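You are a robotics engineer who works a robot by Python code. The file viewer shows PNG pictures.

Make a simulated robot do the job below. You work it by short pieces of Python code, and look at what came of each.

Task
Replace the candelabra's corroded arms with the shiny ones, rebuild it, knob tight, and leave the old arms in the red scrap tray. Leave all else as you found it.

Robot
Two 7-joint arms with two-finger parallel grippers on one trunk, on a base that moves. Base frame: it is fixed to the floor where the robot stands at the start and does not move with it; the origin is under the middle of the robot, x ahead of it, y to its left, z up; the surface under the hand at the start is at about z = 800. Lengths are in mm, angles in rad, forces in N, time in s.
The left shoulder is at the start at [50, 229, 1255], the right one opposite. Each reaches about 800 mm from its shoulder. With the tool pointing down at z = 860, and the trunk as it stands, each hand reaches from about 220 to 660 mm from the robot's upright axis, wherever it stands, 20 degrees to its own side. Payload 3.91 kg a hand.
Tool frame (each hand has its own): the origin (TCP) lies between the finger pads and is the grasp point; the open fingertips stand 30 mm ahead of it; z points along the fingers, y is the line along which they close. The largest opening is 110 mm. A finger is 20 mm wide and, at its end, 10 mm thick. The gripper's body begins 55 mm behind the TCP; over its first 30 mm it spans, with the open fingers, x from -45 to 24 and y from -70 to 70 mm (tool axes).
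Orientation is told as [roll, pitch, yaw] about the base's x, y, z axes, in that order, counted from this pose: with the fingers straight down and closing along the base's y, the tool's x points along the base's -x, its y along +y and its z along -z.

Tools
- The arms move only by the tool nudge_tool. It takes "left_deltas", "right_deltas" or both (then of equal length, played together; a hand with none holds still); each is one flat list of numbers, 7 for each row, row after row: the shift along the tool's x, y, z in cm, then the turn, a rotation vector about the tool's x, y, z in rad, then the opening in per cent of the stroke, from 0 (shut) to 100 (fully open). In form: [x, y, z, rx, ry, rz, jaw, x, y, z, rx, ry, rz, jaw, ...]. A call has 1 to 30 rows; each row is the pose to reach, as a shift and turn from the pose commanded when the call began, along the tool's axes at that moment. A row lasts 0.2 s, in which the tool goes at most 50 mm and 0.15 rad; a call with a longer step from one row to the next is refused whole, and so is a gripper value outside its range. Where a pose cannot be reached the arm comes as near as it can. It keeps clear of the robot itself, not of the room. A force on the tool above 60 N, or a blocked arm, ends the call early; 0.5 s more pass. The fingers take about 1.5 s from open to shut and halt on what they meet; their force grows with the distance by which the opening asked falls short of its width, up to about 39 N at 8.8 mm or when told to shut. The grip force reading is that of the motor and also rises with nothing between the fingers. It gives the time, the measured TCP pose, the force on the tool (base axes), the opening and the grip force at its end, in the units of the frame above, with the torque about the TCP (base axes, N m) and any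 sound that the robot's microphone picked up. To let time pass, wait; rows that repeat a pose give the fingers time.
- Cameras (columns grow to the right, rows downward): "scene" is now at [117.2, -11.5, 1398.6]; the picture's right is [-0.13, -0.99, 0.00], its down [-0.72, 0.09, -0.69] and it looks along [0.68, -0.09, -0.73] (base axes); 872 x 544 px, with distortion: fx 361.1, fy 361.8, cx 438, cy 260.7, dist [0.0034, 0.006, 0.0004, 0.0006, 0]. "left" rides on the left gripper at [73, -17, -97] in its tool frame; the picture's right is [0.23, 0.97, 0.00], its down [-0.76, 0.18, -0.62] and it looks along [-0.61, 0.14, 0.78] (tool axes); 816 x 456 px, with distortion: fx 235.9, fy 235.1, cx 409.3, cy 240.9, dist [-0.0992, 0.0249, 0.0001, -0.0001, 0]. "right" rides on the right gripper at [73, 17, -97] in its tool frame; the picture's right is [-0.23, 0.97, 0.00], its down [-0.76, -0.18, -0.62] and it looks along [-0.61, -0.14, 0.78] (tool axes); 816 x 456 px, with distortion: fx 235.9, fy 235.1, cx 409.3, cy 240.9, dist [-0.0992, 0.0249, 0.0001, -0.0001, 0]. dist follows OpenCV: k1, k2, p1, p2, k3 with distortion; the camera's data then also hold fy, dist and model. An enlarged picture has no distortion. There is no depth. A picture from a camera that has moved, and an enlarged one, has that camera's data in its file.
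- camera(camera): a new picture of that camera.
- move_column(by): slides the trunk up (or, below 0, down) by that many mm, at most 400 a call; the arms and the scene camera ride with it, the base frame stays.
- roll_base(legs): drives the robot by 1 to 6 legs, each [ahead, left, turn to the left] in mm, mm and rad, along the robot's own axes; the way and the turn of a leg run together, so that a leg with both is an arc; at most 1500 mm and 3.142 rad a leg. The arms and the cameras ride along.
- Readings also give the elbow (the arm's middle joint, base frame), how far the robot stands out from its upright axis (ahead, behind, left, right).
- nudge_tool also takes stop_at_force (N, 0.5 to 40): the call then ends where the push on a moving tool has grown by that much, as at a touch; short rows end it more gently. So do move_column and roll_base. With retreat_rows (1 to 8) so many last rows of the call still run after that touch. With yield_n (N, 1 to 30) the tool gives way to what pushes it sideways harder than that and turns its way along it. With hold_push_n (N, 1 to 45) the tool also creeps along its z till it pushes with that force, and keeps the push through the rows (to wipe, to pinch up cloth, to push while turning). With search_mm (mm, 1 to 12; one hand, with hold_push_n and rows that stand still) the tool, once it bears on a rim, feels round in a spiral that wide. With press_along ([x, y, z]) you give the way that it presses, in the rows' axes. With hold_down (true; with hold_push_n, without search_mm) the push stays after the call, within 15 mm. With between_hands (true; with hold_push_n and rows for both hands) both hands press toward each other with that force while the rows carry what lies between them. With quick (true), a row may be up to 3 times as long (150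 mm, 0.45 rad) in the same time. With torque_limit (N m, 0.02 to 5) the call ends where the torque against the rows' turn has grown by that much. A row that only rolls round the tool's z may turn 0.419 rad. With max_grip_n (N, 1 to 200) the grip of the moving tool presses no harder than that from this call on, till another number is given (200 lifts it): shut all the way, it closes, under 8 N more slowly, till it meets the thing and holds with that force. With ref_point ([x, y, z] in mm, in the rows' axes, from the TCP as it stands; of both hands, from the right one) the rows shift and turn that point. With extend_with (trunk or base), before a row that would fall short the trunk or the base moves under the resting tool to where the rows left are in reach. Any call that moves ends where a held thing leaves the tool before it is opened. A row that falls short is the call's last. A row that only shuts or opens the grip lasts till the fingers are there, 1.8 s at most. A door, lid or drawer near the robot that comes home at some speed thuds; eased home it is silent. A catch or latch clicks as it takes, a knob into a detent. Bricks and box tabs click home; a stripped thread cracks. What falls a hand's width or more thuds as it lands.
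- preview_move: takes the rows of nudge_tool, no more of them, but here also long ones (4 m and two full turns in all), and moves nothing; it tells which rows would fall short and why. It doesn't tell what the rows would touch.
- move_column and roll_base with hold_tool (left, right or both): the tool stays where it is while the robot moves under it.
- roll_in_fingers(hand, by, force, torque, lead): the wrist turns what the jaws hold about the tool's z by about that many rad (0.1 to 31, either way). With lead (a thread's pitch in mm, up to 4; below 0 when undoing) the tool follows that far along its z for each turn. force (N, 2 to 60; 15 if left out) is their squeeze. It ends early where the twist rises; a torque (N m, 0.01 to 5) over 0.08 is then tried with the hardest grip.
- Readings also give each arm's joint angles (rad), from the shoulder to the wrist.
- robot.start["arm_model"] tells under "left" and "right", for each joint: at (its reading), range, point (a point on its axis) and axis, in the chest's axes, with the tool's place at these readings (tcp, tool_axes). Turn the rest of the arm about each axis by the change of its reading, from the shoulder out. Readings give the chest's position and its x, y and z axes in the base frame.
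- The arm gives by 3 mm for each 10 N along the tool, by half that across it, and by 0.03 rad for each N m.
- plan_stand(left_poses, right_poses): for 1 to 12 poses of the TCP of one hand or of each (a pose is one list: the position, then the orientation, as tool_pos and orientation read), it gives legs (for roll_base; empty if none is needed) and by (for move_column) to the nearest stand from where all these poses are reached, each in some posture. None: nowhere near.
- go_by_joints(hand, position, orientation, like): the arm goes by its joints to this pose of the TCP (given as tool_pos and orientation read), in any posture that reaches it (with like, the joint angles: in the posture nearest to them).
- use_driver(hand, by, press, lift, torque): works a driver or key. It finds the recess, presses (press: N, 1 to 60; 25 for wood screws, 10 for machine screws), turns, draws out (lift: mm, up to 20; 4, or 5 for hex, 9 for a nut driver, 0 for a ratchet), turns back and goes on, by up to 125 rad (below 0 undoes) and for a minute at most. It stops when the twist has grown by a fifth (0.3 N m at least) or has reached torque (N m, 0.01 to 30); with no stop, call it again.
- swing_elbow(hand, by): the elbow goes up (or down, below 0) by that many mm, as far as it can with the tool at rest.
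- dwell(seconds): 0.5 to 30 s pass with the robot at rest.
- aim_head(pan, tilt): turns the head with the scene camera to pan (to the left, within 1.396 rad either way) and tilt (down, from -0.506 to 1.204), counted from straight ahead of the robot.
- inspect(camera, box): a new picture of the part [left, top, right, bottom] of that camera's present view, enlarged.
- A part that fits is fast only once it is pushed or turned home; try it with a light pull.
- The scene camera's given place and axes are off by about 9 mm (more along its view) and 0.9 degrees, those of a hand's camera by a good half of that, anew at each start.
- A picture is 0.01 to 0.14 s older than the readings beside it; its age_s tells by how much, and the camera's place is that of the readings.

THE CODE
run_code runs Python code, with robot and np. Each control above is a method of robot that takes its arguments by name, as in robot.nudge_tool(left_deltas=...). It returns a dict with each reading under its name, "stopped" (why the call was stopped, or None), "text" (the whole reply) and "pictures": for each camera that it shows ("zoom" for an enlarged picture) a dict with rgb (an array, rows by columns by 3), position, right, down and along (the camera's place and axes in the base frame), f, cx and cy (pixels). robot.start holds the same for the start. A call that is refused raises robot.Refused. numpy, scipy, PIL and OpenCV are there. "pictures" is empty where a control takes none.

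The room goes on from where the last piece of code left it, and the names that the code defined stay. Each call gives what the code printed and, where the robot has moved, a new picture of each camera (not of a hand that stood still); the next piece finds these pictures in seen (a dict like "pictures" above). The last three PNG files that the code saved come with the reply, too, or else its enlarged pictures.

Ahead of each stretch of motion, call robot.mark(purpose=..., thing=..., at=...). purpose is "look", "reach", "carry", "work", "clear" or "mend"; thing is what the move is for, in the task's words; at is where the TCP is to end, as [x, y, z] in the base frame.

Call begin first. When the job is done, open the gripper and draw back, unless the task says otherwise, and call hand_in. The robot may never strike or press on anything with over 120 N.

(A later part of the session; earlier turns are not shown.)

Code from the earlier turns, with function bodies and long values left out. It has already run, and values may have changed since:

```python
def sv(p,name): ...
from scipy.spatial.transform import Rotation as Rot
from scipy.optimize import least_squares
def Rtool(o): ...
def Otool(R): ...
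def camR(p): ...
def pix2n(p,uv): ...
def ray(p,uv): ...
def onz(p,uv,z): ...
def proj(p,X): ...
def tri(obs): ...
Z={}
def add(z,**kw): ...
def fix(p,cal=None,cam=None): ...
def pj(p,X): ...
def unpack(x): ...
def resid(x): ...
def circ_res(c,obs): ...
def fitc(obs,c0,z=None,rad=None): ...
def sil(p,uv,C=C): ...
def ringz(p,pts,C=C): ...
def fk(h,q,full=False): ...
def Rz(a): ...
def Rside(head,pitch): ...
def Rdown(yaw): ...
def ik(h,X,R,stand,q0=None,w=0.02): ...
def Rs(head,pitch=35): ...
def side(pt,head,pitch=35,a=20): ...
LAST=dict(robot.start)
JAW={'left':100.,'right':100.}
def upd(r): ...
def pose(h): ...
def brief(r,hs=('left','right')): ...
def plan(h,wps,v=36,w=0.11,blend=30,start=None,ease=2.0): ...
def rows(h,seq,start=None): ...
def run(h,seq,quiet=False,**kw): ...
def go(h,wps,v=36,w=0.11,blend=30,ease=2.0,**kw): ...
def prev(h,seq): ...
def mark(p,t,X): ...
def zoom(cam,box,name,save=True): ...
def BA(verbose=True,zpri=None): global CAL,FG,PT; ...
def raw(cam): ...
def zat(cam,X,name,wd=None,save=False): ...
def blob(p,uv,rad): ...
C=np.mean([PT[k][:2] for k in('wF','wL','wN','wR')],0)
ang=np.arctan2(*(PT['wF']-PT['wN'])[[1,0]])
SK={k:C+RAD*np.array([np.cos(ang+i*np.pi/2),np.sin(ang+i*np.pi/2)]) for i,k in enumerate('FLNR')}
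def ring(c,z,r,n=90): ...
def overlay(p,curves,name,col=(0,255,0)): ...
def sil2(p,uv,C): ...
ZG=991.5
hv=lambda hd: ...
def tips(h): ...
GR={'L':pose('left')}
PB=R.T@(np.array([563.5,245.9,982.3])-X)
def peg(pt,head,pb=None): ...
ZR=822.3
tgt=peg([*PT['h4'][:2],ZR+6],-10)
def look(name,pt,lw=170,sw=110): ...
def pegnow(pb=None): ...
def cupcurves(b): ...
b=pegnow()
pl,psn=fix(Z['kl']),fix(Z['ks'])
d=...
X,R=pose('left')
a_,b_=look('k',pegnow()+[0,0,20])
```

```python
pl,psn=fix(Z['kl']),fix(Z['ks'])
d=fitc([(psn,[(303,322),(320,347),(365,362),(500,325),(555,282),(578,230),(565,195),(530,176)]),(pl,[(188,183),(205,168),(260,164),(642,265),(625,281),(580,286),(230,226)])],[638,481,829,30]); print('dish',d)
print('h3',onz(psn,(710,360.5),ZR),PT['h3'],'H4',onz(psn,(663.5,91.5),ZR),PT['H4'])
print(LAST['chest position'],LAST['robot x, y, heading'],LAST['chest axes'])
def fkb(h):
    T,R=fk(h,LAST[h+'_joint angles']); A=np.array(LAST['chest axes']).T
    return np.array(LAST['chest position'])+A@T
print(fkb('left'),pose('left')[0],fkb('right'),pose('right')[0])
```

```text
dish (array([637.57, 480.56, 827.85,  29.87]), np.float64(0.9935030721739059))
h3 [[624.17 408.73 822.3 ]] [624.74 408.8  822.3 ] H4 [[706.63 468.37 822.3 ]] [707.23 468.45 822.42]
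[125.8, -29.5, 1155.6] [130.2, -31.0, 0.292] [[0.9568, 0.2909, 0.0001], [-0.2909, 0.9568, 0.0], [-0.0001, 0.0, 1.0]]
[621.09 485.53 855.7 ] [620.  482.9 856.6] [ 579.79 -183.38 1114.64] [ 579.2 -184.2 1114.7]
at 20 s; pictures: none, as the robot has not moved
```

```python
def boxpts(x,y,z,s=6):
    g=[np.linspace(a,b,max(2,int(np.ceil((b-a)/s))+1)) for a,b in(x,y,z)]
    P=np.stack(np.meshgrid(*g,indexing='ij'),-1).reshape(-1,3)
    on=np.zeros(len(P),bool)
    for i,(a,b) in enumerate((x,y,z)): on|=np.isclose(P[:,i],a)|np.isclose(P[:,i],b)
    return P[on]
def cylpts(r,z0,z1,s=6):
    a=np.linspace(0,2*np.pi,max(8,int(2*np.pi*r/s)),endpoint=False)
    return np.concatenate([np.c_[r*np.cos(a),r*np.sin(a),np.full(len(a),z)] for z in np.linspace(z0,z1,max(2,int((z1-z0)/s)+1))])
def gpts(h,w):
    cy=-17 if h=='left' else 17
    fin=np.concatenate([boxpts((-10,10),sorted((s*w/2,s*(w/2+t))),z,4) for s in(1,-1) for t,z in((11,(10,30)),(16,(-55,10)))])
    body=np.concatenate([boxpts((-25,25),(-62,62),(-115,-55)),boxpts((-45,-24),(-23,23),(-102,-62)),cylpts(43,-245,-115,10),boxpts((62,98),(cy-17,cy+17),(-138,-92))])
    return {'fingers':fin,'body':body}
# scene: vertical cylinders (x,y,z0,z1,r) and capsules
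def unit(c,zb): return [('cyl',*c[:2],zb,zb+19,7),('cyl',*c[:2],zb+18,zb+21,30),('cyl',*c[:2],zb+21,zb+46,15),('cyl',*c[:2],zb+46,zb+148,11),('cyl',*c[:2],zb+148,zb+170,5)]
def armsobj(c,a0,zt):
    o=[('cyl',*c[:2],zt-30,zt,19)]
    for i in range(4):
        u=np.array([np.cos(a0+i*np.pi/2),np.sin(a0+i*np.pi/2)]); pr=[(16,-14),(35,-6),(45,-7),(70,-24),(98,-25),(105,-18),(105,-5)]
        for (r0,z0),(r1,z1) in zip(pr[:-1],pr[1:]): o.append(('cap',np.r_[c[:2]+r0*u,zt+z0],np.r_[c[:2]+r1*u,zt+z1],4.7))
        o.append(('cyl',*(c[:2]+105*u),zt-4,zt+19,12))
    return o
WORLD={'base':[('cyl',*C,800,815,68),('cyl',*C,815,830,45),('cyl',*C,830,919,18)],'col':[('cyl',*C,949,1042,16)],'old':armsobj(C,ang,949.5),
 'new':armsobj(PT['hub'],np.radians(34.2),831),'h4':unit(PT['h4'],807.5),**{k:unit(SK[k],953.2) for k in'FNR'},
 'rack':[('box',(PT['cFR']+PT['cBL'])/2*[1,1,0]+[0,0,811],np.radians(-10.8),np.array([65,150,11.3]))],'table':[('box',np.array([735,-15,785]),np.radians(-10.8),np.array([286,575,15]))]}
def dist(P,o):
    if o[0]=='cyl':
        a=np.hypot(P[:,0]-o[1],P[:,1]-o[2])-o[5]; b=np.maximum(o[3]-P[:,2],P[:,2]-o[4])
        return np.hypot(np.maximum(a,0),np.maximum(b,0))+np.minimum(np.maximum(a,b),0)
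    if o[0]=='cap':
        d=o[2]-o[1]; t=np.clip((P-o[1])@d/(d@d),0,1); return np.linalg.norm(P-o[1]-t[:,None]*d,axis=1)-o[3]
    q=np.abs((P-o[1])@Rz(o[2]))-o[3]; return np.linalg.norm(np.maximum(q,0),axis=1)+np.minimum(q.max(1),0)
def objpts(objs):
    out=[]
    for o in objs:
        if o[0]=='cyl': out.append(cylpts(o[5],o[3],o[4],5)+[o[1],o[2],0])
        else:
            for t in np.linspace(0,1,5):
                out.append(o[1]+t*(o[2]-o[1])+o[3]*np.r_[np.eye(3),-np.eye(3)])
    return np.concatenate(out)
def check(h,seq,held=None,skip=(),thr=25):
    best={}; X0,R_0=pose(h); prevp=(X0,R_0,JAW[h]); 
    for i,s in enumerate(seq):
        for t in(.5,1):
            X=prevp[0]+t*(s[0]-prevp[0]); R=prevp[1]@Rot.from_rotvec(t*Rot.from_matrix(prevp[1].T@s[1]).as_rotvec()).as_matrix()
            G=gpts(h,max(1.1*(prevp[2]+t*(s[2]-prevp[2])),28 if held is not None else 0))
            if held is not None: G['held']=held
            for g,P in G.items():
                W=X+P@R.T
                for k,objs in WORLD.items():
                    if k in skip: continue
                    d=min(dist(W,o).min() for o in objs)
                    if d<best.get((g,k),(1e9,))[0]: best[g,k]=(d,i+t-1)
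        prevp=s
    print(len(seq),'rows; near:',', '.join('%s-%s %.0f@%.1f'%(g,k,d,i) for (g,k),(d,i) in sorted(best.items(),key=lambda a:a[1][0]) if d<thr))
PLACED={'h4':pose('left')}
X,R=pose('left')
HF=-54
Xg,Rg=side([*SK['F'],ZG-0.7],HF)
wF=[(X-50*hv(-10)+[0,0,8],R),side([580,385,1000],-38),(Xg-70*hv(HF)+[0,0,6],Rg),(Xg,Rg)]
JAW['left']=42.
seqF=plan('left',wF,v=[26,40,40,18],blend=[25,50,30]); check('left',seqF); prev('left',seqF)
JAW['left']=0.
```

```text
17 rows; near: fingers-F 3@16.0, fingers-h4 3@-0.5, fingers-rack 9@-0.5, body-old 12@16.0, fingers-old 14@15.5, body-col 20@16.0
17 rows: every row is in reach
at 20 s; pictures: scene
```

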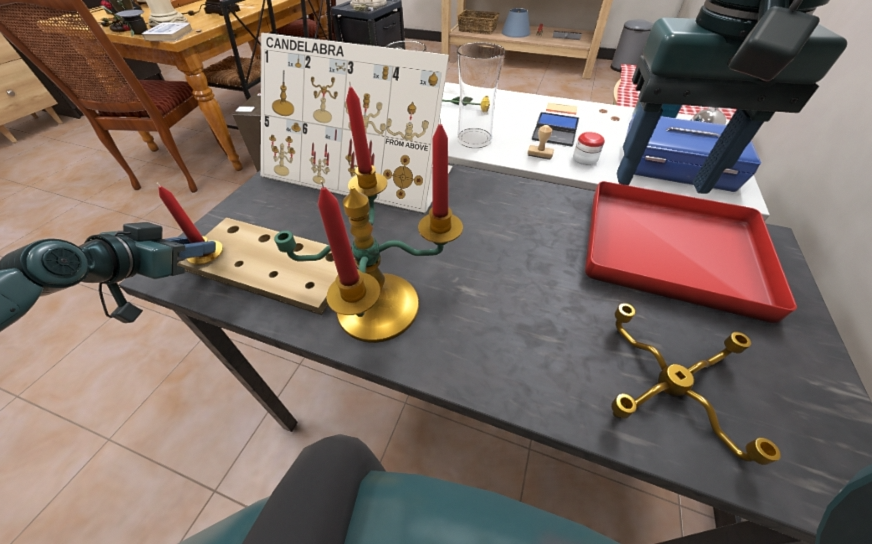

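```python
X,R=pose('left')
mark('clear','left cup in the rack',X)
r=run('left',[(X,R,42)])
mark('reach','far cup with its candle',Xg)
r=go('left',wF,v=[26,40,40,18],blend=[25,50,30])
print(Xg)
def cupcheck(c,zb,name='o'):
    a=zat('left',[*c[:2],zb+30],'cl',150); overlay(a,[ring(c,zb+20.8,30),ring(c,zb+45.5,14.8)]+tips('left'),name+'l')
    b=zat('scene',[*c[:2],zb+30],'cs',120); overlay(b,[ring(c,zb+20.8,30),ring(c,zb+45.5,14.8)]+tips('left'),name+'s')
    X,R=pose('left'); hd=R[:2,2]/np.linalg.norm(R[:2,2]); print('model cup ahead %.1f left %.1f'%((c[:2]-X[:2])@hd,(c[:2]-X[:2])@R[:2,1]))
cupcheck(SK['F'],953.2)
```

```text
t 20.6 stopped: None
  left [620.  483.  856.6] head -9.9 pitch 34.9 roll 0.1 F [0.0, 0.1, -0.2] T [0.01, -0.01, -0.01] open 46.4 grip 0.0 q [0.761, 0.939, -0.922, 1.295, 1.56, -0.494, -0.496]
  | left joints allow a turn about the tool's z of: [2.443, -3.491]
t 24.3 stopped: None
  left [ 681.   181.4 1002. ] head -53.9 pitch 34.9 roll -0.1 F [0.1, 0.1, 0.2] T [-0.01, 0.01, -0.02] open 46.4 grip 0.0 q [1.127, 0.504, -0.988, 1.386, 1.627, -0.998, -0.618]
  | left joints allow a turn about the tool's z of: [2.269, -3.665]
[ 680.04  179.31 1002.27]
model cup ahead 17.5 left -2.1
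at 24 s; pictures: scene, left, ol.png, os.png
```

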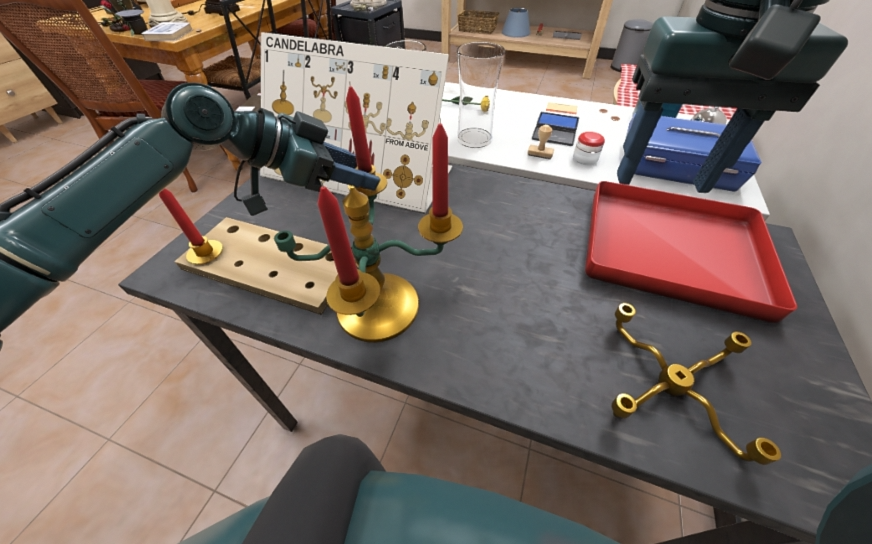

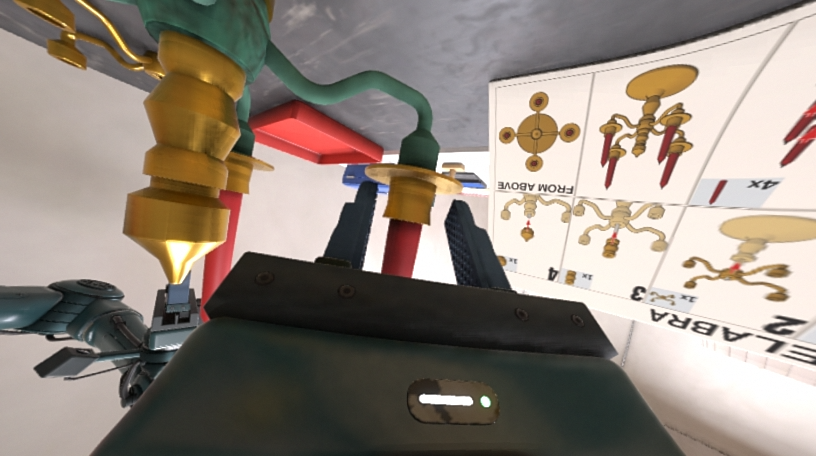

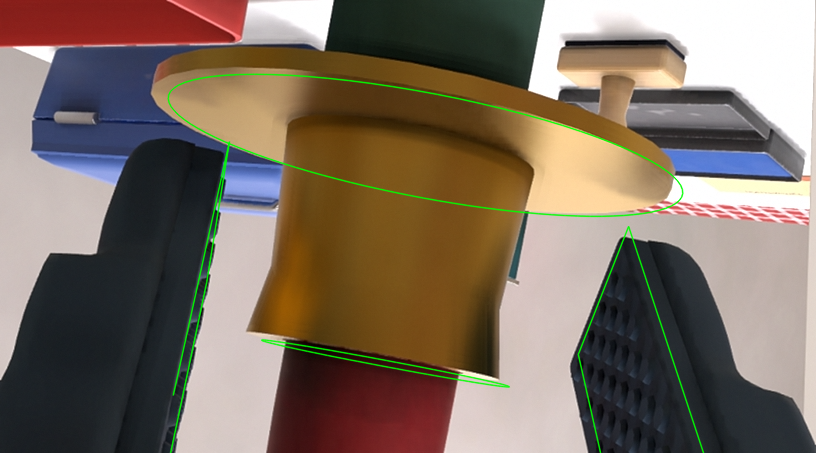

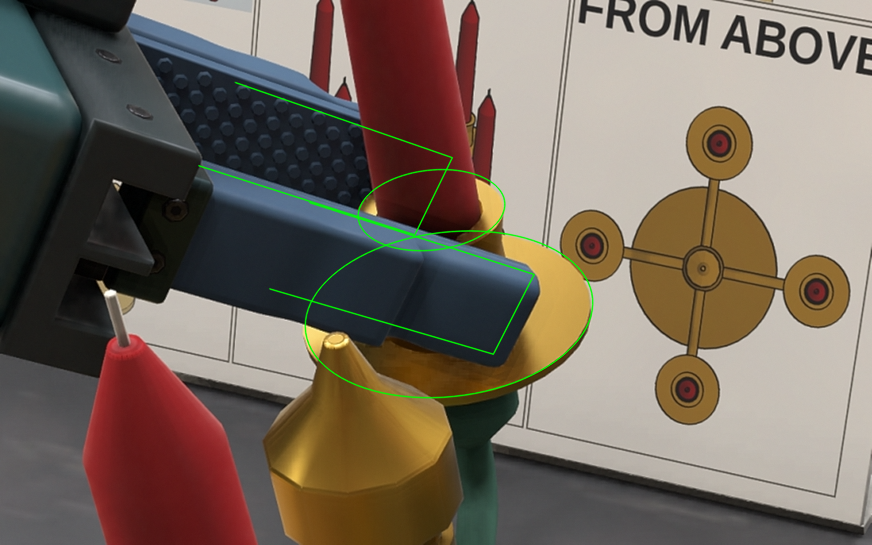

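```python
# camera-in-tool transform, averaged over readings
CT={}
for h in('left','right'):
    Rs__=[];ts=[]
    for k,p in Z.items():
        if p['cam']==h and 'poses' in p:
            X,R=p['poses'][h]; pf=fix(p); Rs__.append(R.T@camR(pf)); ts.append(R.T@(pf['position']-X))
    CT[h]=(np.mean(ts,0),Rot.from_matrix(np.array(Rs__)).mean().as_matrix()); print(h,CT[h][0],np.std(ts,0))
def tcam(p):  # picture with its camera in tool axes
    q=dict(p); q['position']=CT[p['cam']][0]; q['right'],q['down'],q['along']=CT[p['cam']][1].T; return q
FW=np.array([-np.sin(np.radians(35)),0,np.cos(np.radians(35))])  # horizontal ahead, in tool axes
def ahead(p,uv,a=17.):
    q=tcam(p); d=ray(q,uv); t=(a-q['position']@FW)/(d@FW); return q['position']+d*t[:,None]
ref=ahead(Z['l4'],[(358,400),(473,417)]); print('held rim',ref,ref.mean(0))
now=ahead(Z['cl'],[(247,330),(499,377)]); print('now',now,now.mean(0))
dy=now.mean(0)[1]-ref.mean(0)[1]; print(dy)
X,R=pose('left'); Xc=X+dy*R[:,1]
r=run('left',[(Xc,R,34),(Xc,R,0),(Xc,R,0)])
GR['F']=pose('left'); X,R=pose('left')
mark('carry','far cup with its candle',X+[0,0,30])
r=go('left',[(X+[0,0,30],R)],v=7,stop_at_force=4.5)
a=zat('left',[*SK['F'],990],'kl',150,True); b=zat('scene',[*SK['F'],990],'ks',120,True)
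```

```text
left [  73.05  -19.9  -103.56] [0.5  0.71 0.69]
right [ 68.91  19.61 -98.23] [0.25 0.11 0.22]
held rim [[ -6.85 -11.69  15.95]
 [ -5.96  15.47  16.58]] [-6.41  1.89 16.27]
now [[ -5.91 -17.33  16.62]
 [ -5.81  12.8   16.68]] [-5.86 -2.26 16.65]
-4.155254666705429
t 25.2 stopped: None
  left [ 678.   179.2 1002.3] head -53.9 pitch 34.8 roll 0.0 F [2.6, 1.3, 0.4] T [0.01, -0.1, 0.0] open 26.5 grip 39.0 q [1.122, 0.511, -0.988, 1.408, 1.616, -0.991, -0.602]
  | left joints allow a turn about the tool's z of: [2.269, -3.665]
t 27.1 stopped: None
  left [ 678.4  178.5 1033.3] head -53.8 pitch 34.9 roll -0.1 F [0.0, -0.3, -1.6] T [0.02, 0.0, -0.04] open 26.5 grip 38.5 q [1.178, 0.513, -0.99, 1.414, 1.634, -1.025, -0.562]
  | left joints allow a turn about the tool's z of: [2.443, -3.491]
at 27 s; pictures: scene, left, kl.png, ks.png
```

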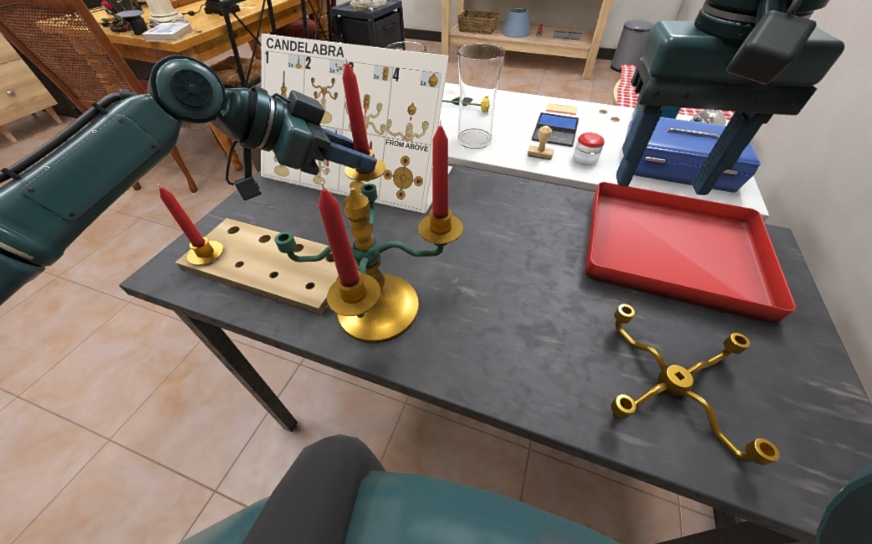

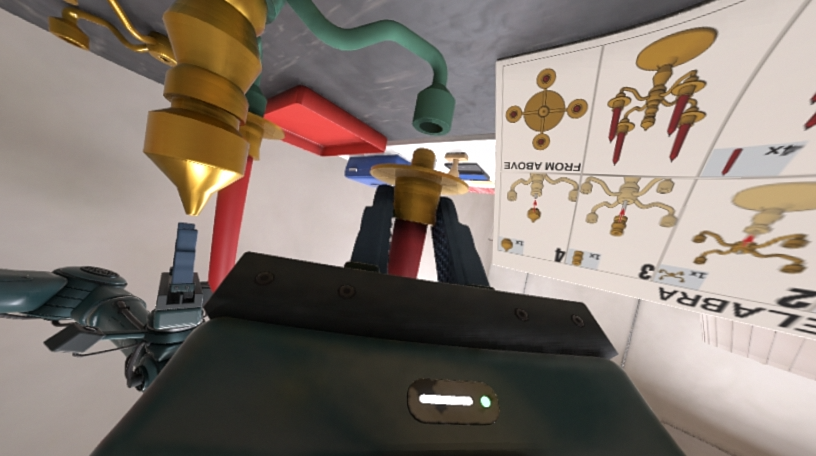

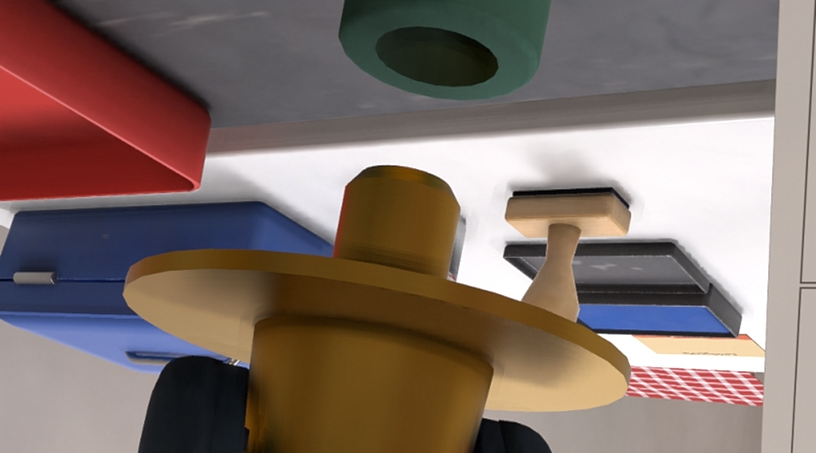

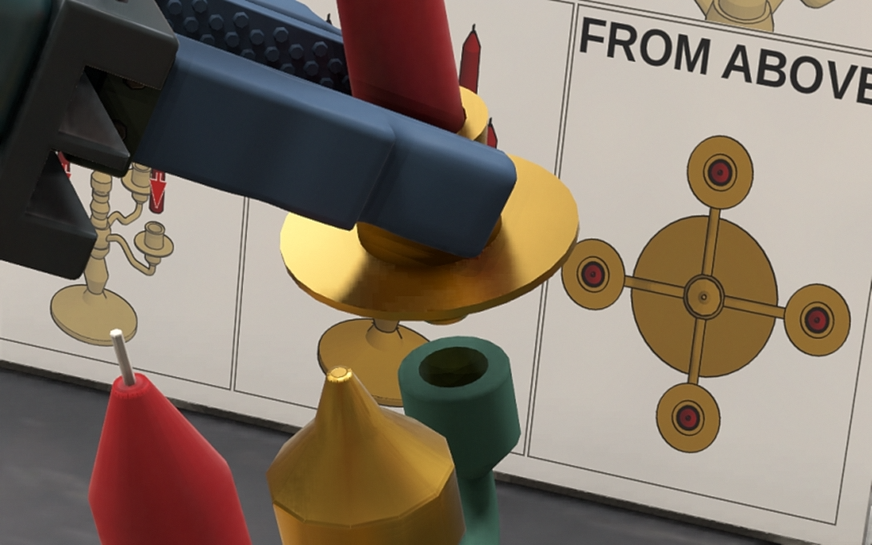

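```python
def dishfit(pts,p,r=30.):
    # dish top edge in tool axes (assumed level), from the hand camera alone
    q=tcam(p); UP=np.array([-np.cos(np.radians(35)),0,-np.sin(np.radians(35))]); d=ray(q,pts)
    def f(c):
        t=((c-q['position'])@UP)/(d@UP); P=q['position']+d*t[:,None]; return np.linalg.norm(P-c,axis=1)-r
    s=least_squares(f,20*np.array([0,0,1.])-17*UP); c=s.x; return np.array([c@FW,c[1],c@UP])
print('dish ends',ahead(Z['kl'],[(124,293),(630,378)]),ahead(Z['kl'],[(124,293),(630,378)]).mean(0))
print('L dish ends',ahead(Z['l4'],[(300,271),(565,319)]),ahead(Z['l4'],[(300,271),(565,319)]).mean(0))
pl,psn=fix(Z['kl']),fix(Z['ks'])
sk=fitc([(pl,[(376,47),(395,29),(440,29),(498,66),(480,83),(420,80)]),(psn,[(419,370),(430,352),(456,346),(488,361),(475,381),(445,387)])],[*SK['F'],968,7.2]); print('socket F',sk)
d=fitc([(psn,[(281,243),(295,275),(340,300),(420,306),(500,292),(560,260),(578,222),(560,182),(520,157)]),(pl,[(126,295),(145,276),(210,267),(629,385),(600,405),(520,411),(170,335)])],[*SK['F'],1004,30]); print('dish',d,pose('left')[0])
UPT=np.array([-np.cos(np.radians(35)),0,-np.sin(np.radians(35))])
PB=17.0*FW+np.array([0,0.3,0])-48.6*UPT; print(PB,pegnow())
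held=objpts(unit([0,0],0)); 
def heldpts(pb): return pb+held@np.array([FW,[0,1,0],UPT])
WORLD.pop('F',None)
w=[peg([640,255,990],HF),peg([621,293,945],HF),peg([617,288,ZR+22],HF),peg([*PT['h1'][:2],ZR+6],HF)]
seq=plan('left',w,v=[30,30,30,14],blend=[30,25,14]); check('left',seq,heldpts(PB)); prev('left',seq)
```

```text
dish ends [[ 14.39 -29.25  30.83]
 [ 16.83  33.01  32.53]] [15.61  1.88 31.68]
L dish ends [[ 14.17 -29.4   30.67]
 [ 15.94  32.91  31.91]] [15.05  1.75 31.29]
socket F (array([688.97, 165.89, 968.71,   7.34]), np.float64(0.43583163006523085))
dish (array([ 687.95,  165.69, 1004.02,   30.  ]), np.float64(0.5954523868254563)) [ 678.4  178.5 1033.3]
[30.06  0.3  41.8 ] [688.67 164.89 984.72]
14 rows; near: held-rack 6@13.0, held-old 14@13.0
14 rows: every row is in reach
at 27 s; pictures: scene
```

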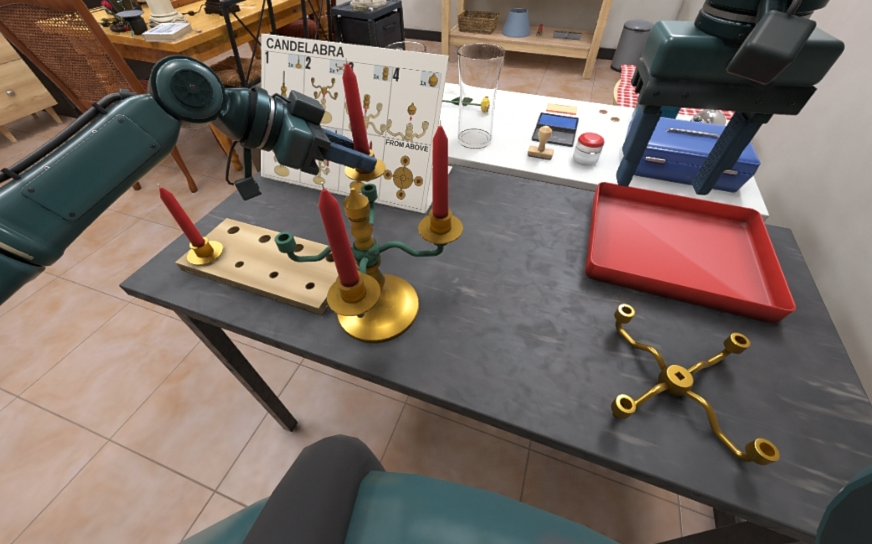

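```python
PB=16.5*FW+np.array([0,0.0,0])-49.5*UPT
w=[peg([640,255,990],HF),peg([621,293,945],HF),peg([617,288,ZR+22],HF),peg([*PT['h1'][:2],ZR+6],HF)]
mark('carry','far cup with its candle',peg([*PT['h1'][:2],ZR-14],HF)[0])
r=go('left',w,v=[30,30,30,14],blend=[30,25,14])
def hover(c,z,rr):
    b=pegnow(); print('peg by model',b,'hole',c)
    a_=zat('left',b+[0,0,6],'kl',150); b_=zat('scene',b+[0,0,10],'ks',110)
    overlay(a_,[ring(b,b[2]+20.8,30),ring(b,b[2]+2,6.8),ring(c,z,rr)],'ol'); overlay(b_,[ring(b,b[2]+20.8,30),ring(b,b[2]+2,6.8),ring(c,z,rr)],'os')
hover(PT['h1'],ZR,7.9)
```

```text
t 30.1 stopped: None
  left [586.8 276.3 877.8] head -54.4 pitch 35.0 roll -0.2 F [-0.3, -0.3, -2.1] T [0.01, 0.02, -0.03] open 26.5 grip 38.9 q [0.752, 0.813, -0.901, 1.529, 1.801, -0.894, -0.993]
  | left joints allow a turn about the tool's z of: [1.92, -4.538]
peg by model [596.32 262.82 828.3 ] hole [596.9  263.38 822.38]
at 30 s; pictures: scene, left, ol.png, os.png
```

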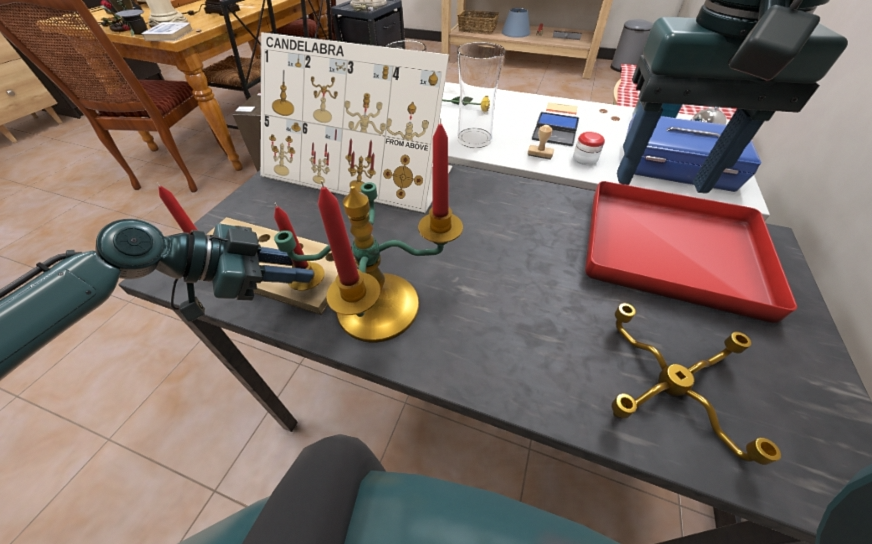

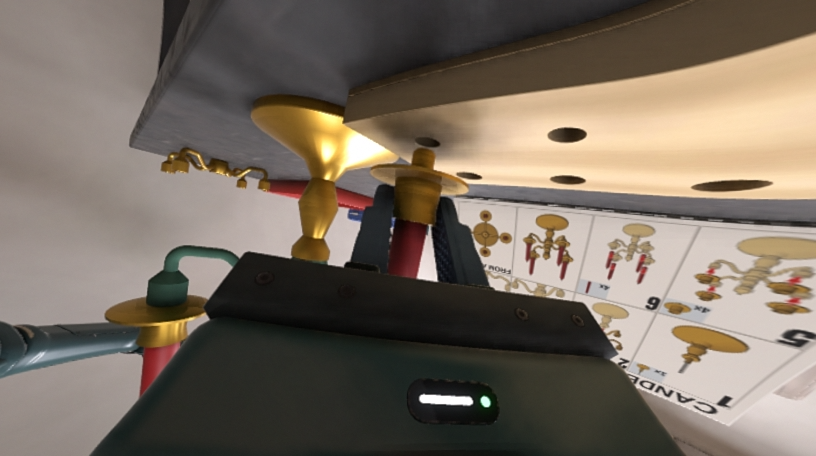

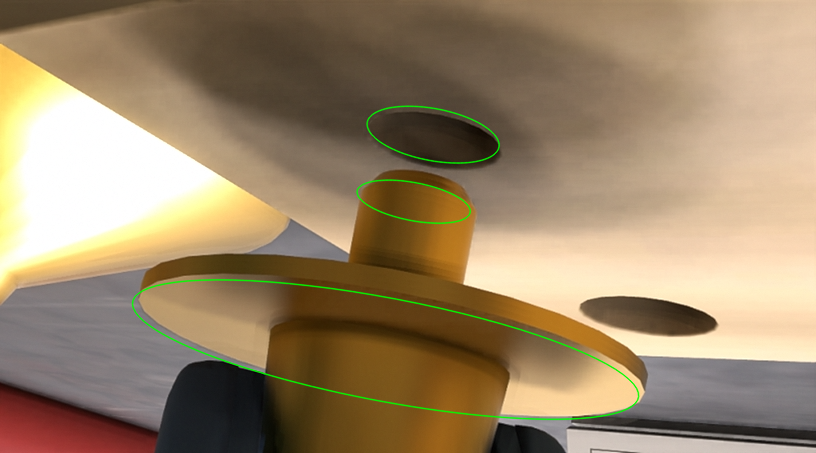

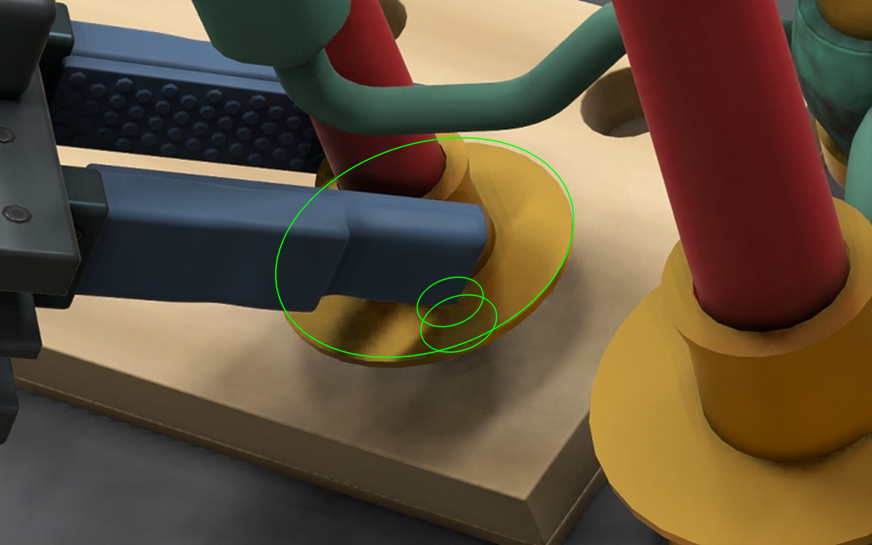

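```python
X,R=pose('left'); d=0.5*R[:,1]
r=go('left',[(X+d+[0,0,-5],R),(X+d+[0,0,-25],R)],v=5,blend=3,stop_at_force=4)
print('peg',pegnow()); PLACED['h1']=pose('left')
WORLD['h1']=unit(PT['h1'],807.5)
X,R=pose('left'); HN=-42
Xg,Rg=side([*SK['N'],ZG-0.7],HN)
wN=[(X-60*hv(HF)+[0,0,8],R),side([480,285,905],-48),(Xg-65*hv(HN)+[0,0,6],Rg),(Xg,Rg)]
JAW['left']=42.
seq=plan('left',wN,v=[26,40,40,18],blend=[30,50,30]); check('left',seq); prev('left',seq)
JAW['left']=0.
a=zat('left',pegnow()+[0,0,20],'kl',150,True)
```

```text
t 32.2 stopped: stopped in row 8 (left hand): the force on the tool changed by as much as was asked; the commanded pose now lies on the row's line, as far along as the tool got
  left [588.2 276.9 857.7] head -54.4 pitch 35.0 roll -0.2 F [-0.4, 0.5, 1.0] T [-0.05, 0.05, 0.02] open 26.5 grip 39.2 q [0.723, 0.787, -0.895, 1.482, 1.806, -0.883, -1.047]
  | left joints allow a turn about the tool's z of: [1.92, -4.538]
  | stopped in row 8 (left hand): the force on the tool changed by as much as was asked; the commanded pose now lies on the row's line, as far along as the tool got
peg [597.72 263.42 808.2 ]
14 rows; near: fingers-N 3@13.0, fingers-h1 4@-0.5, fingers-rack 10@-0.5, fingers-old 14@13.0
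14 rows: every row is in reach
at 32 s; pictures: scene, left, kl.png
```

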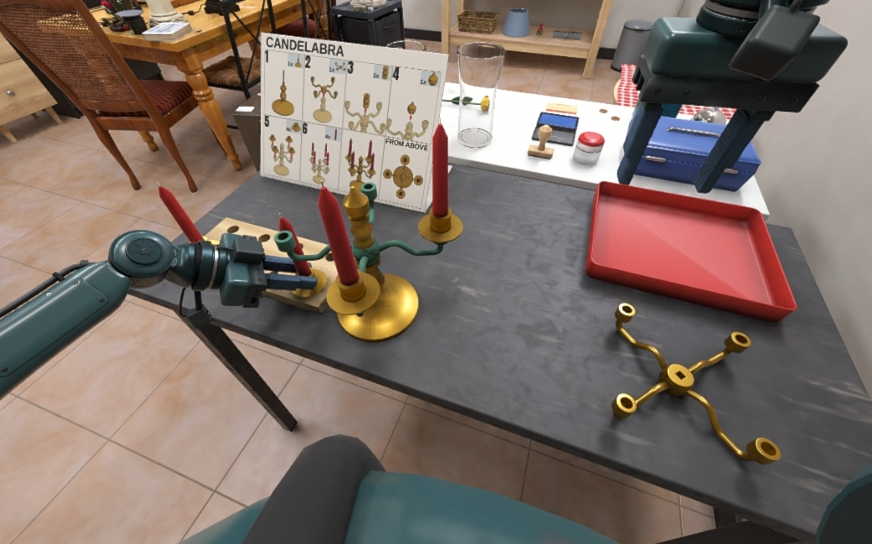

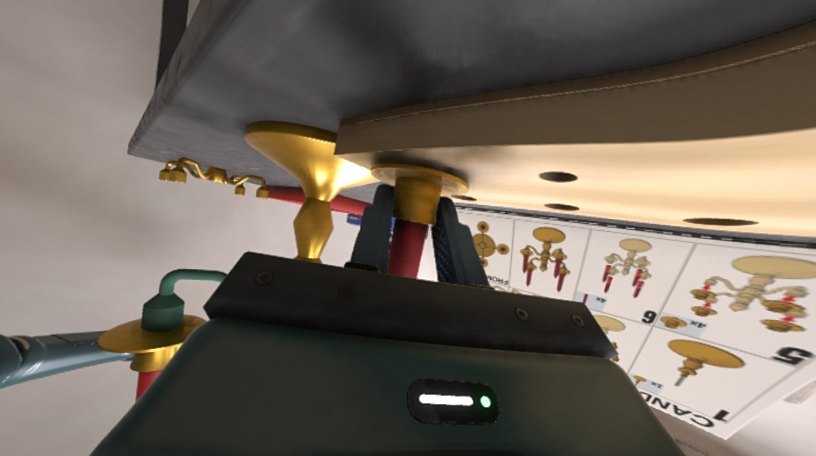

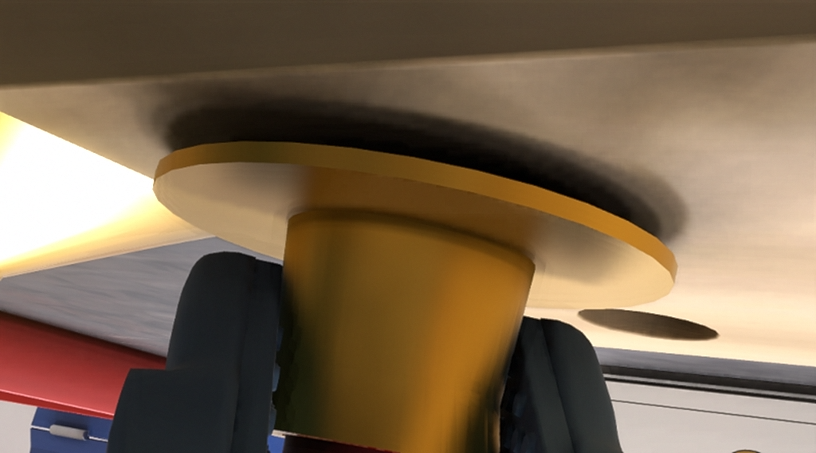

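```python
X,R=pose('left')
mark('clear','far cup in the rack',X)
r=run('left',[(X,R,42)],quiet=True)
mark('reach','near cup with its candle',Xg)
r=go('left',wN,v=[26,40,40,18],blend=[30,50,30])
print(Xg); cupcheck(SK['N'],953.2)
```

```text
t 36.2 stopped: None
  left [ 471.4  131.8 1001.6] head -42.1 pitch 35.0 roll 0.1 F [0.2, -0.5, 0.1] T [0.03, 0.01, 0.02] open 46.2 grip 0.0 q [0.747, 0.866, -0.881, 2.416, 0.956, -1.011, 0.305]
  | left joints allow a turn about the tool's z of: [4.887, -3.316]
[ 471.7   132.29 1002.27]
model cup ahead 16.3 left 0.6
at 36 s; pictures: scene, left, ol.png, os.png
```

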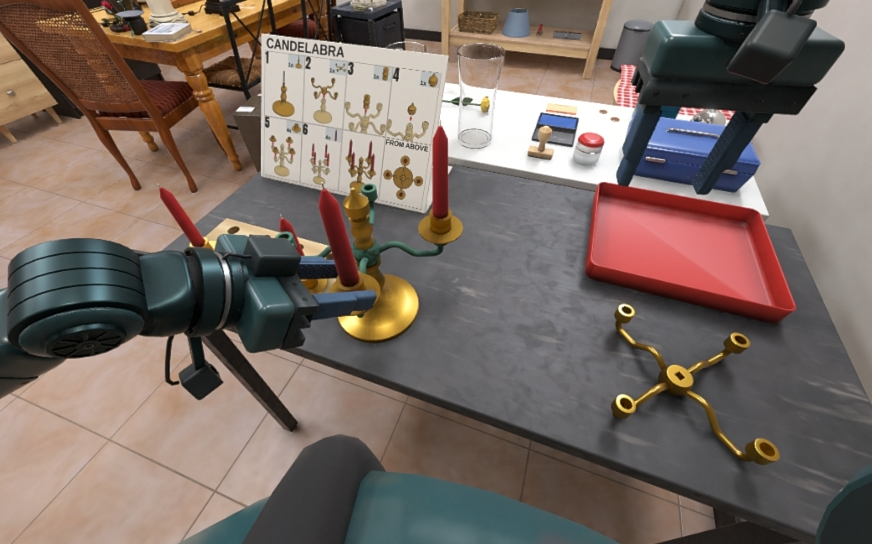

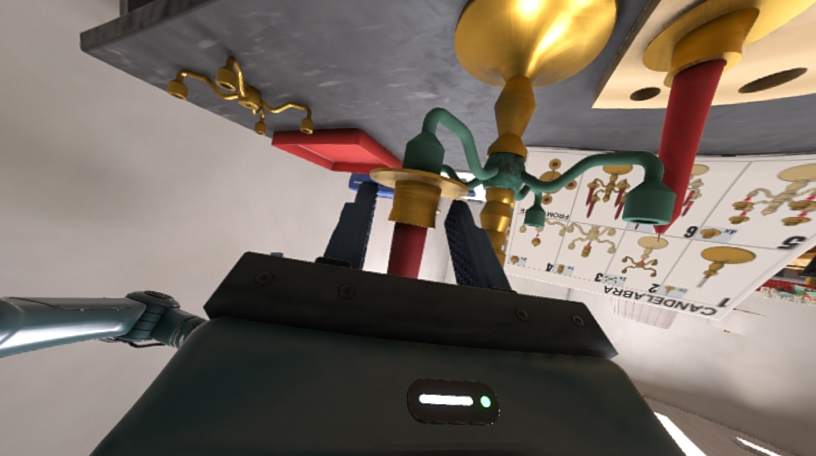

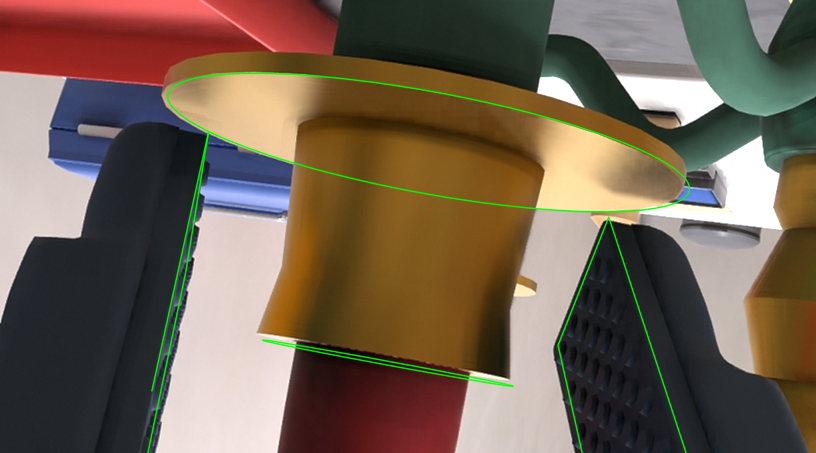

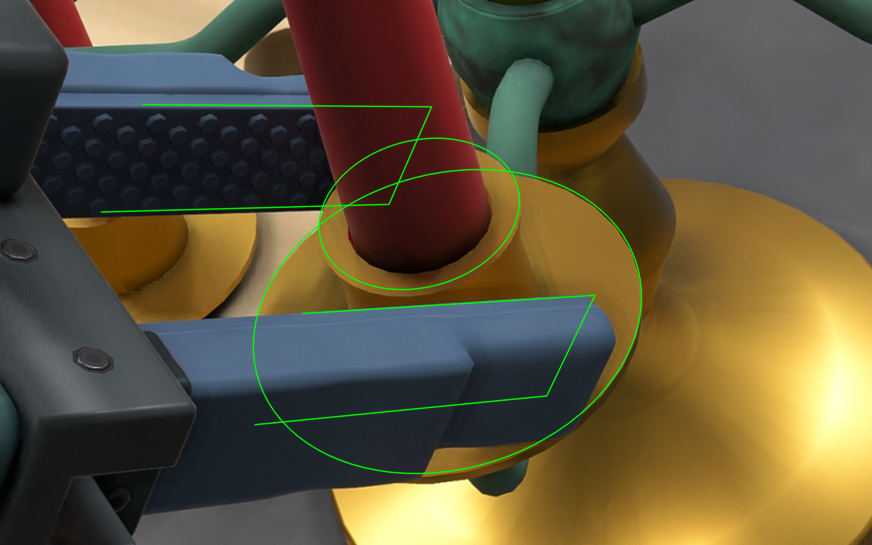

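```python
def closecup(rim,key):
    now=ahead(Z['cl'],rim); dy=now.mean(0)[1]-1.0; print('dy',dy,'rim width',now[1,1]-now[0,1],'rim height',now.mean(0)@UPT)
    X,R=pose('left'); Xc=X+dy*R[:,1]
    r=run('left',[(Xc,R,34),(Xc,R,0)]); GR[key]=pose('left'); return r
def lift(dz=22):
    X,R=pose('left'); return go('left',[(X+[0,0,dz],R)],v=7,stop_at_force=4.5)
r=closecup([(257,332),(510,378)],'N')
mark('carry','near cup with its candle',peg([*PT['h3'][:2],ZR-14],-12)[0])
if 24<r['left_opening']<30:
    r=lift(); WORLD.pop('N',None)
    w=[peg([484,150,995],-40),peg([530,330,985],-22),peg([*PT['h3'][:2],ZR+60],-12),peg([*PT['h3'][:2],ZR+6],-12)]
    seq=plan('left',w,v=[30,38,38,20],blend=[20,60,40]); check('left',seq,heldpts(PB)); prev('left',seq)
```

```text
dy 0.23814293030716538 rim width 30.41441446526668 rim height -3.304974404328651
t 37.2 stopped: None
  left [ 471.5  131.8 1001.5] head -41.8 pitch 35.0 roll 0.1 F [0.7, -0.7, 0.7] T [-0.02, -0.01, -0.02] open 27.7 grip 39.1 q [0.747, 0.866, -0.881, 2.416, 0.956, -1.011, 0.305]
  | left joints allow a turn about the tool's z of: [4.887, -3.316]
t 38.8 stopped: None
  left [ 470.8  131.5 1024.8] head -41.9 pitch 35.1 roll 0.1 F [0.1, 0.4, -2.0] T [0.04, 0.0, -0.01] open 27.7 grip 39.0 q [0.808, 0.855, -0.852, 2.424, 1.019, -1.063, 0.328]
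  | left joints allow a turn about the tool's z of: [4.887, -3.316]
15 rows; near: held-rack 6@14.0, held-old 9@-0.5, held-h4 23@14.0
15 rows: every row is in reach
at 39 s; pictures: scene, left
```

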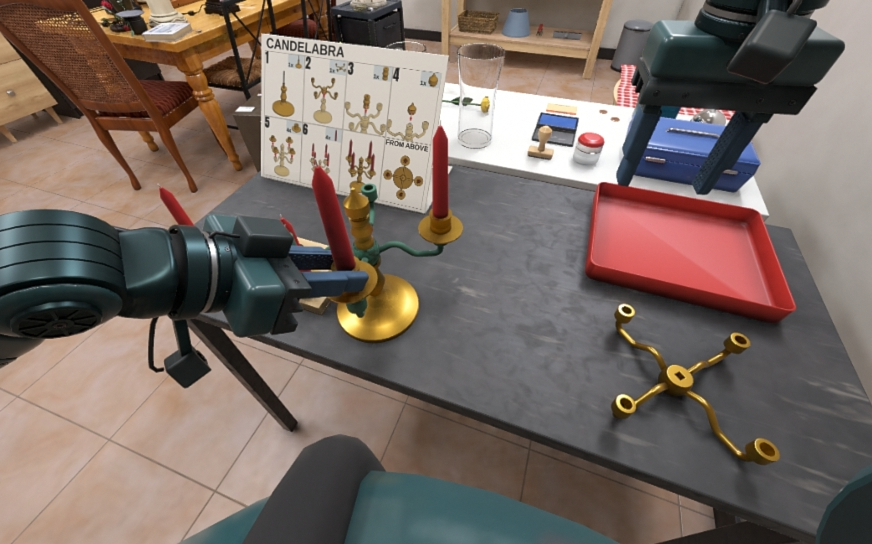

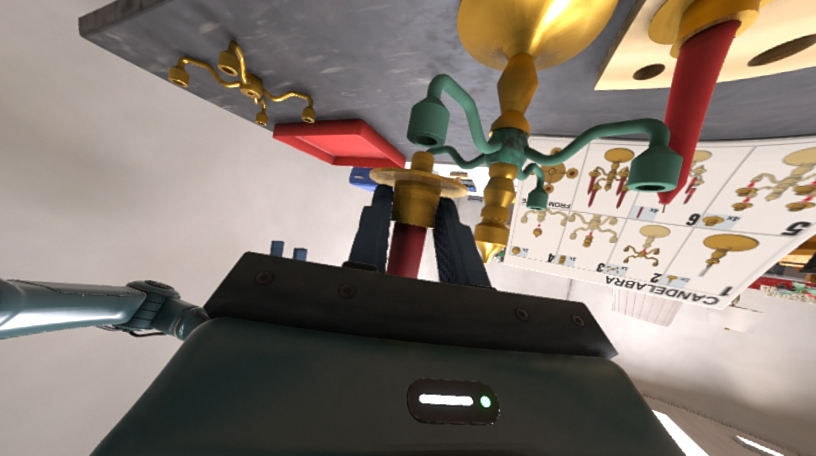

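```python
r=run('left',seq); hover(PT['h3'],ZR,7.9)
```

```text
t 42.1 stopped: None
  left [609.8 412.4 876.4] head -12.2 pitch 34.9 roll -0.1 F [0.5, 0.3, -2.3] T [-0.02, 0.04, -0.02] open 27.7 grip 38.8 q [0.639, 0.941, -0.799, 1.58, 1.178, -0.565, -0.12]
  | left joints allow a turn about the tool's z of: [5.934, -4.189]
peg by model [626.01 408.83 826.93] hole [624.74 408.8  822.3 ]
at 42 s; pictures: scene, left, ol.png, os.png
```

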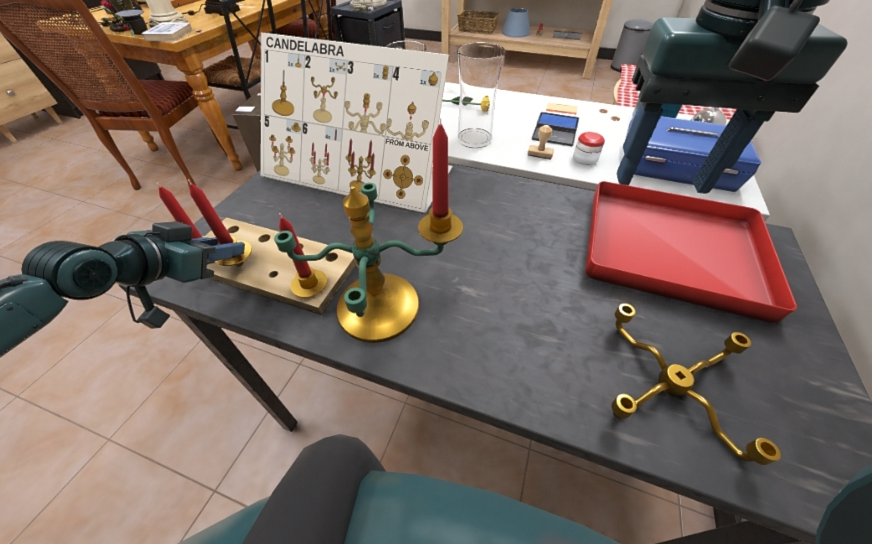

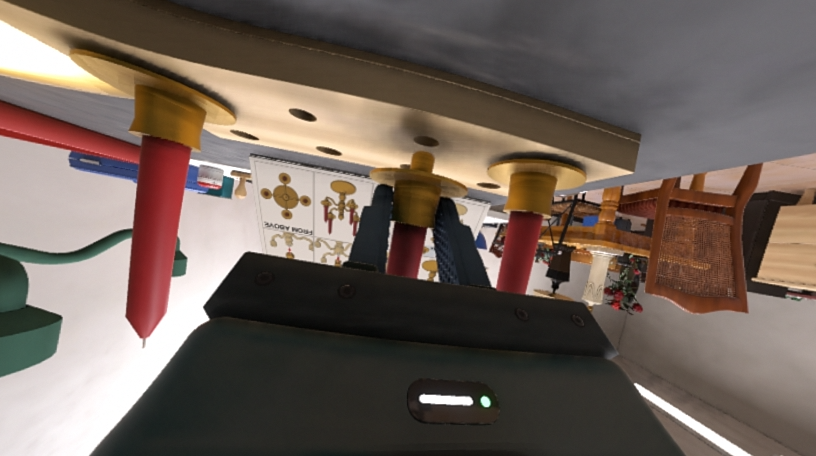

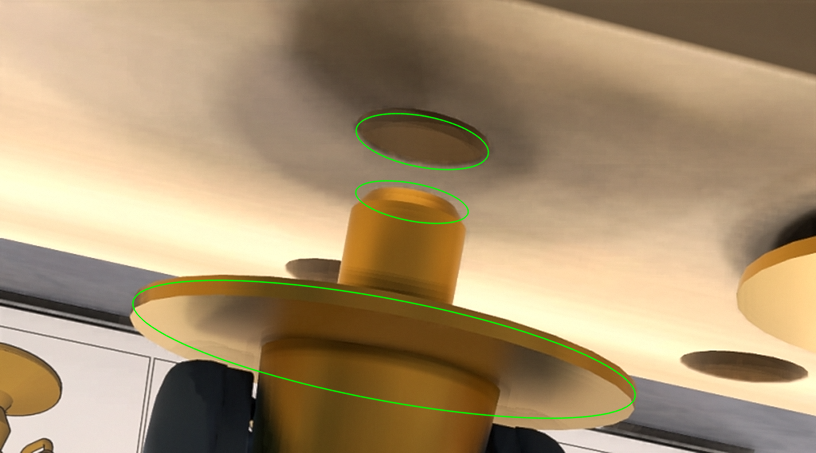

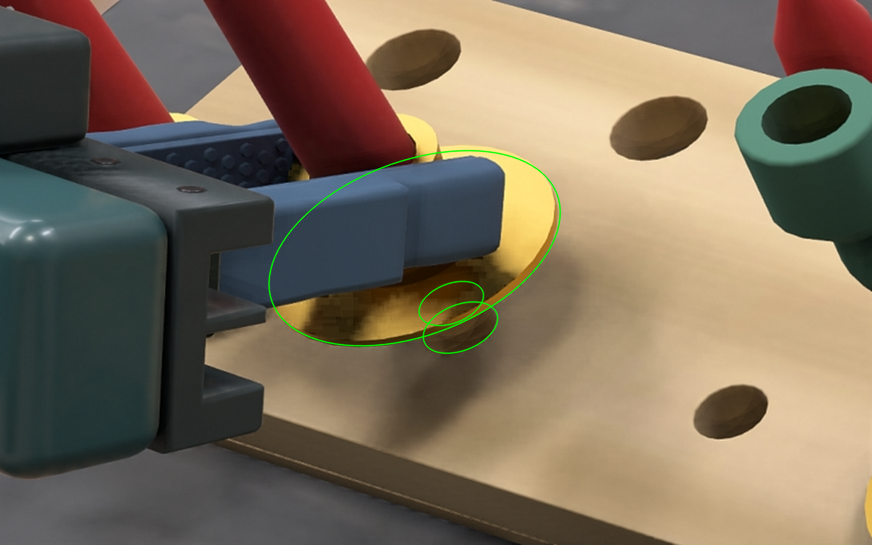

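```python
X,R=pose('left'); d=np.array([-1.0,0.1,0])
r=go('left',[(X+d+[0,0,-5],R),(X+d+[0,0,-25],R)],v=5,blend=3,stop_at_force=4)
print('peg',pegnow()); PLACED['h3']=pose('left')
WORLD['h3']=unit(PT['h3'],807.5)
X,R=pose('left'); HR=-3
Xg,Rg=side([*SK['R'],ZG-0.4],HR)
wR=[(X-60*hv(-12)+[0,0,10],R),side([515,270,1015],-22),side([505,110,1012],-12),(Xg-60*hv(HR)+[0,0,6],Rg),(Xg,Rg)]
JAW['left']=42.
seq=plan('left',wR,v=[26,40,40,32,18],blend=[30,70,50,30]); check('left',seq); prev('left',seq)
JAW['left']=0.
```

```text
t 43.6 stopped: stopped in row 5 (left hand): the force on the tool changed by as much as was asked; the commanded pose now lies on the row's line, as far along as the tool got
  left [608.4 413.  867.9] head -12.4 pitch 34.8 roll -0.2 F [0.3, 0.4, -1.4] T [-0.04, 0.02, 0.0] open 27.7 grip 38.6 q [0.627, 0.934, -0.803, 1.564, 1.182, -0.546, -0.136]
  | left joints allow a turn about the tool's z of: [5.934, -4.189]
  | stopped in row 5 (left hand): the force on the tool changed by as much as was asked; the commanded pose now lies on the row's line, as far along as the tool got
peg [624.64 409.3  818.45]
20 rows; near: fingers-R 3@19.0, fingers-h3 8@-0.5, fingers-old 14@19.0, fingers-h4 17@-0.5, fingers-rack 21@-0.5
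20 rows: every row is in reach
at 44 s; pictures: scene, left
```

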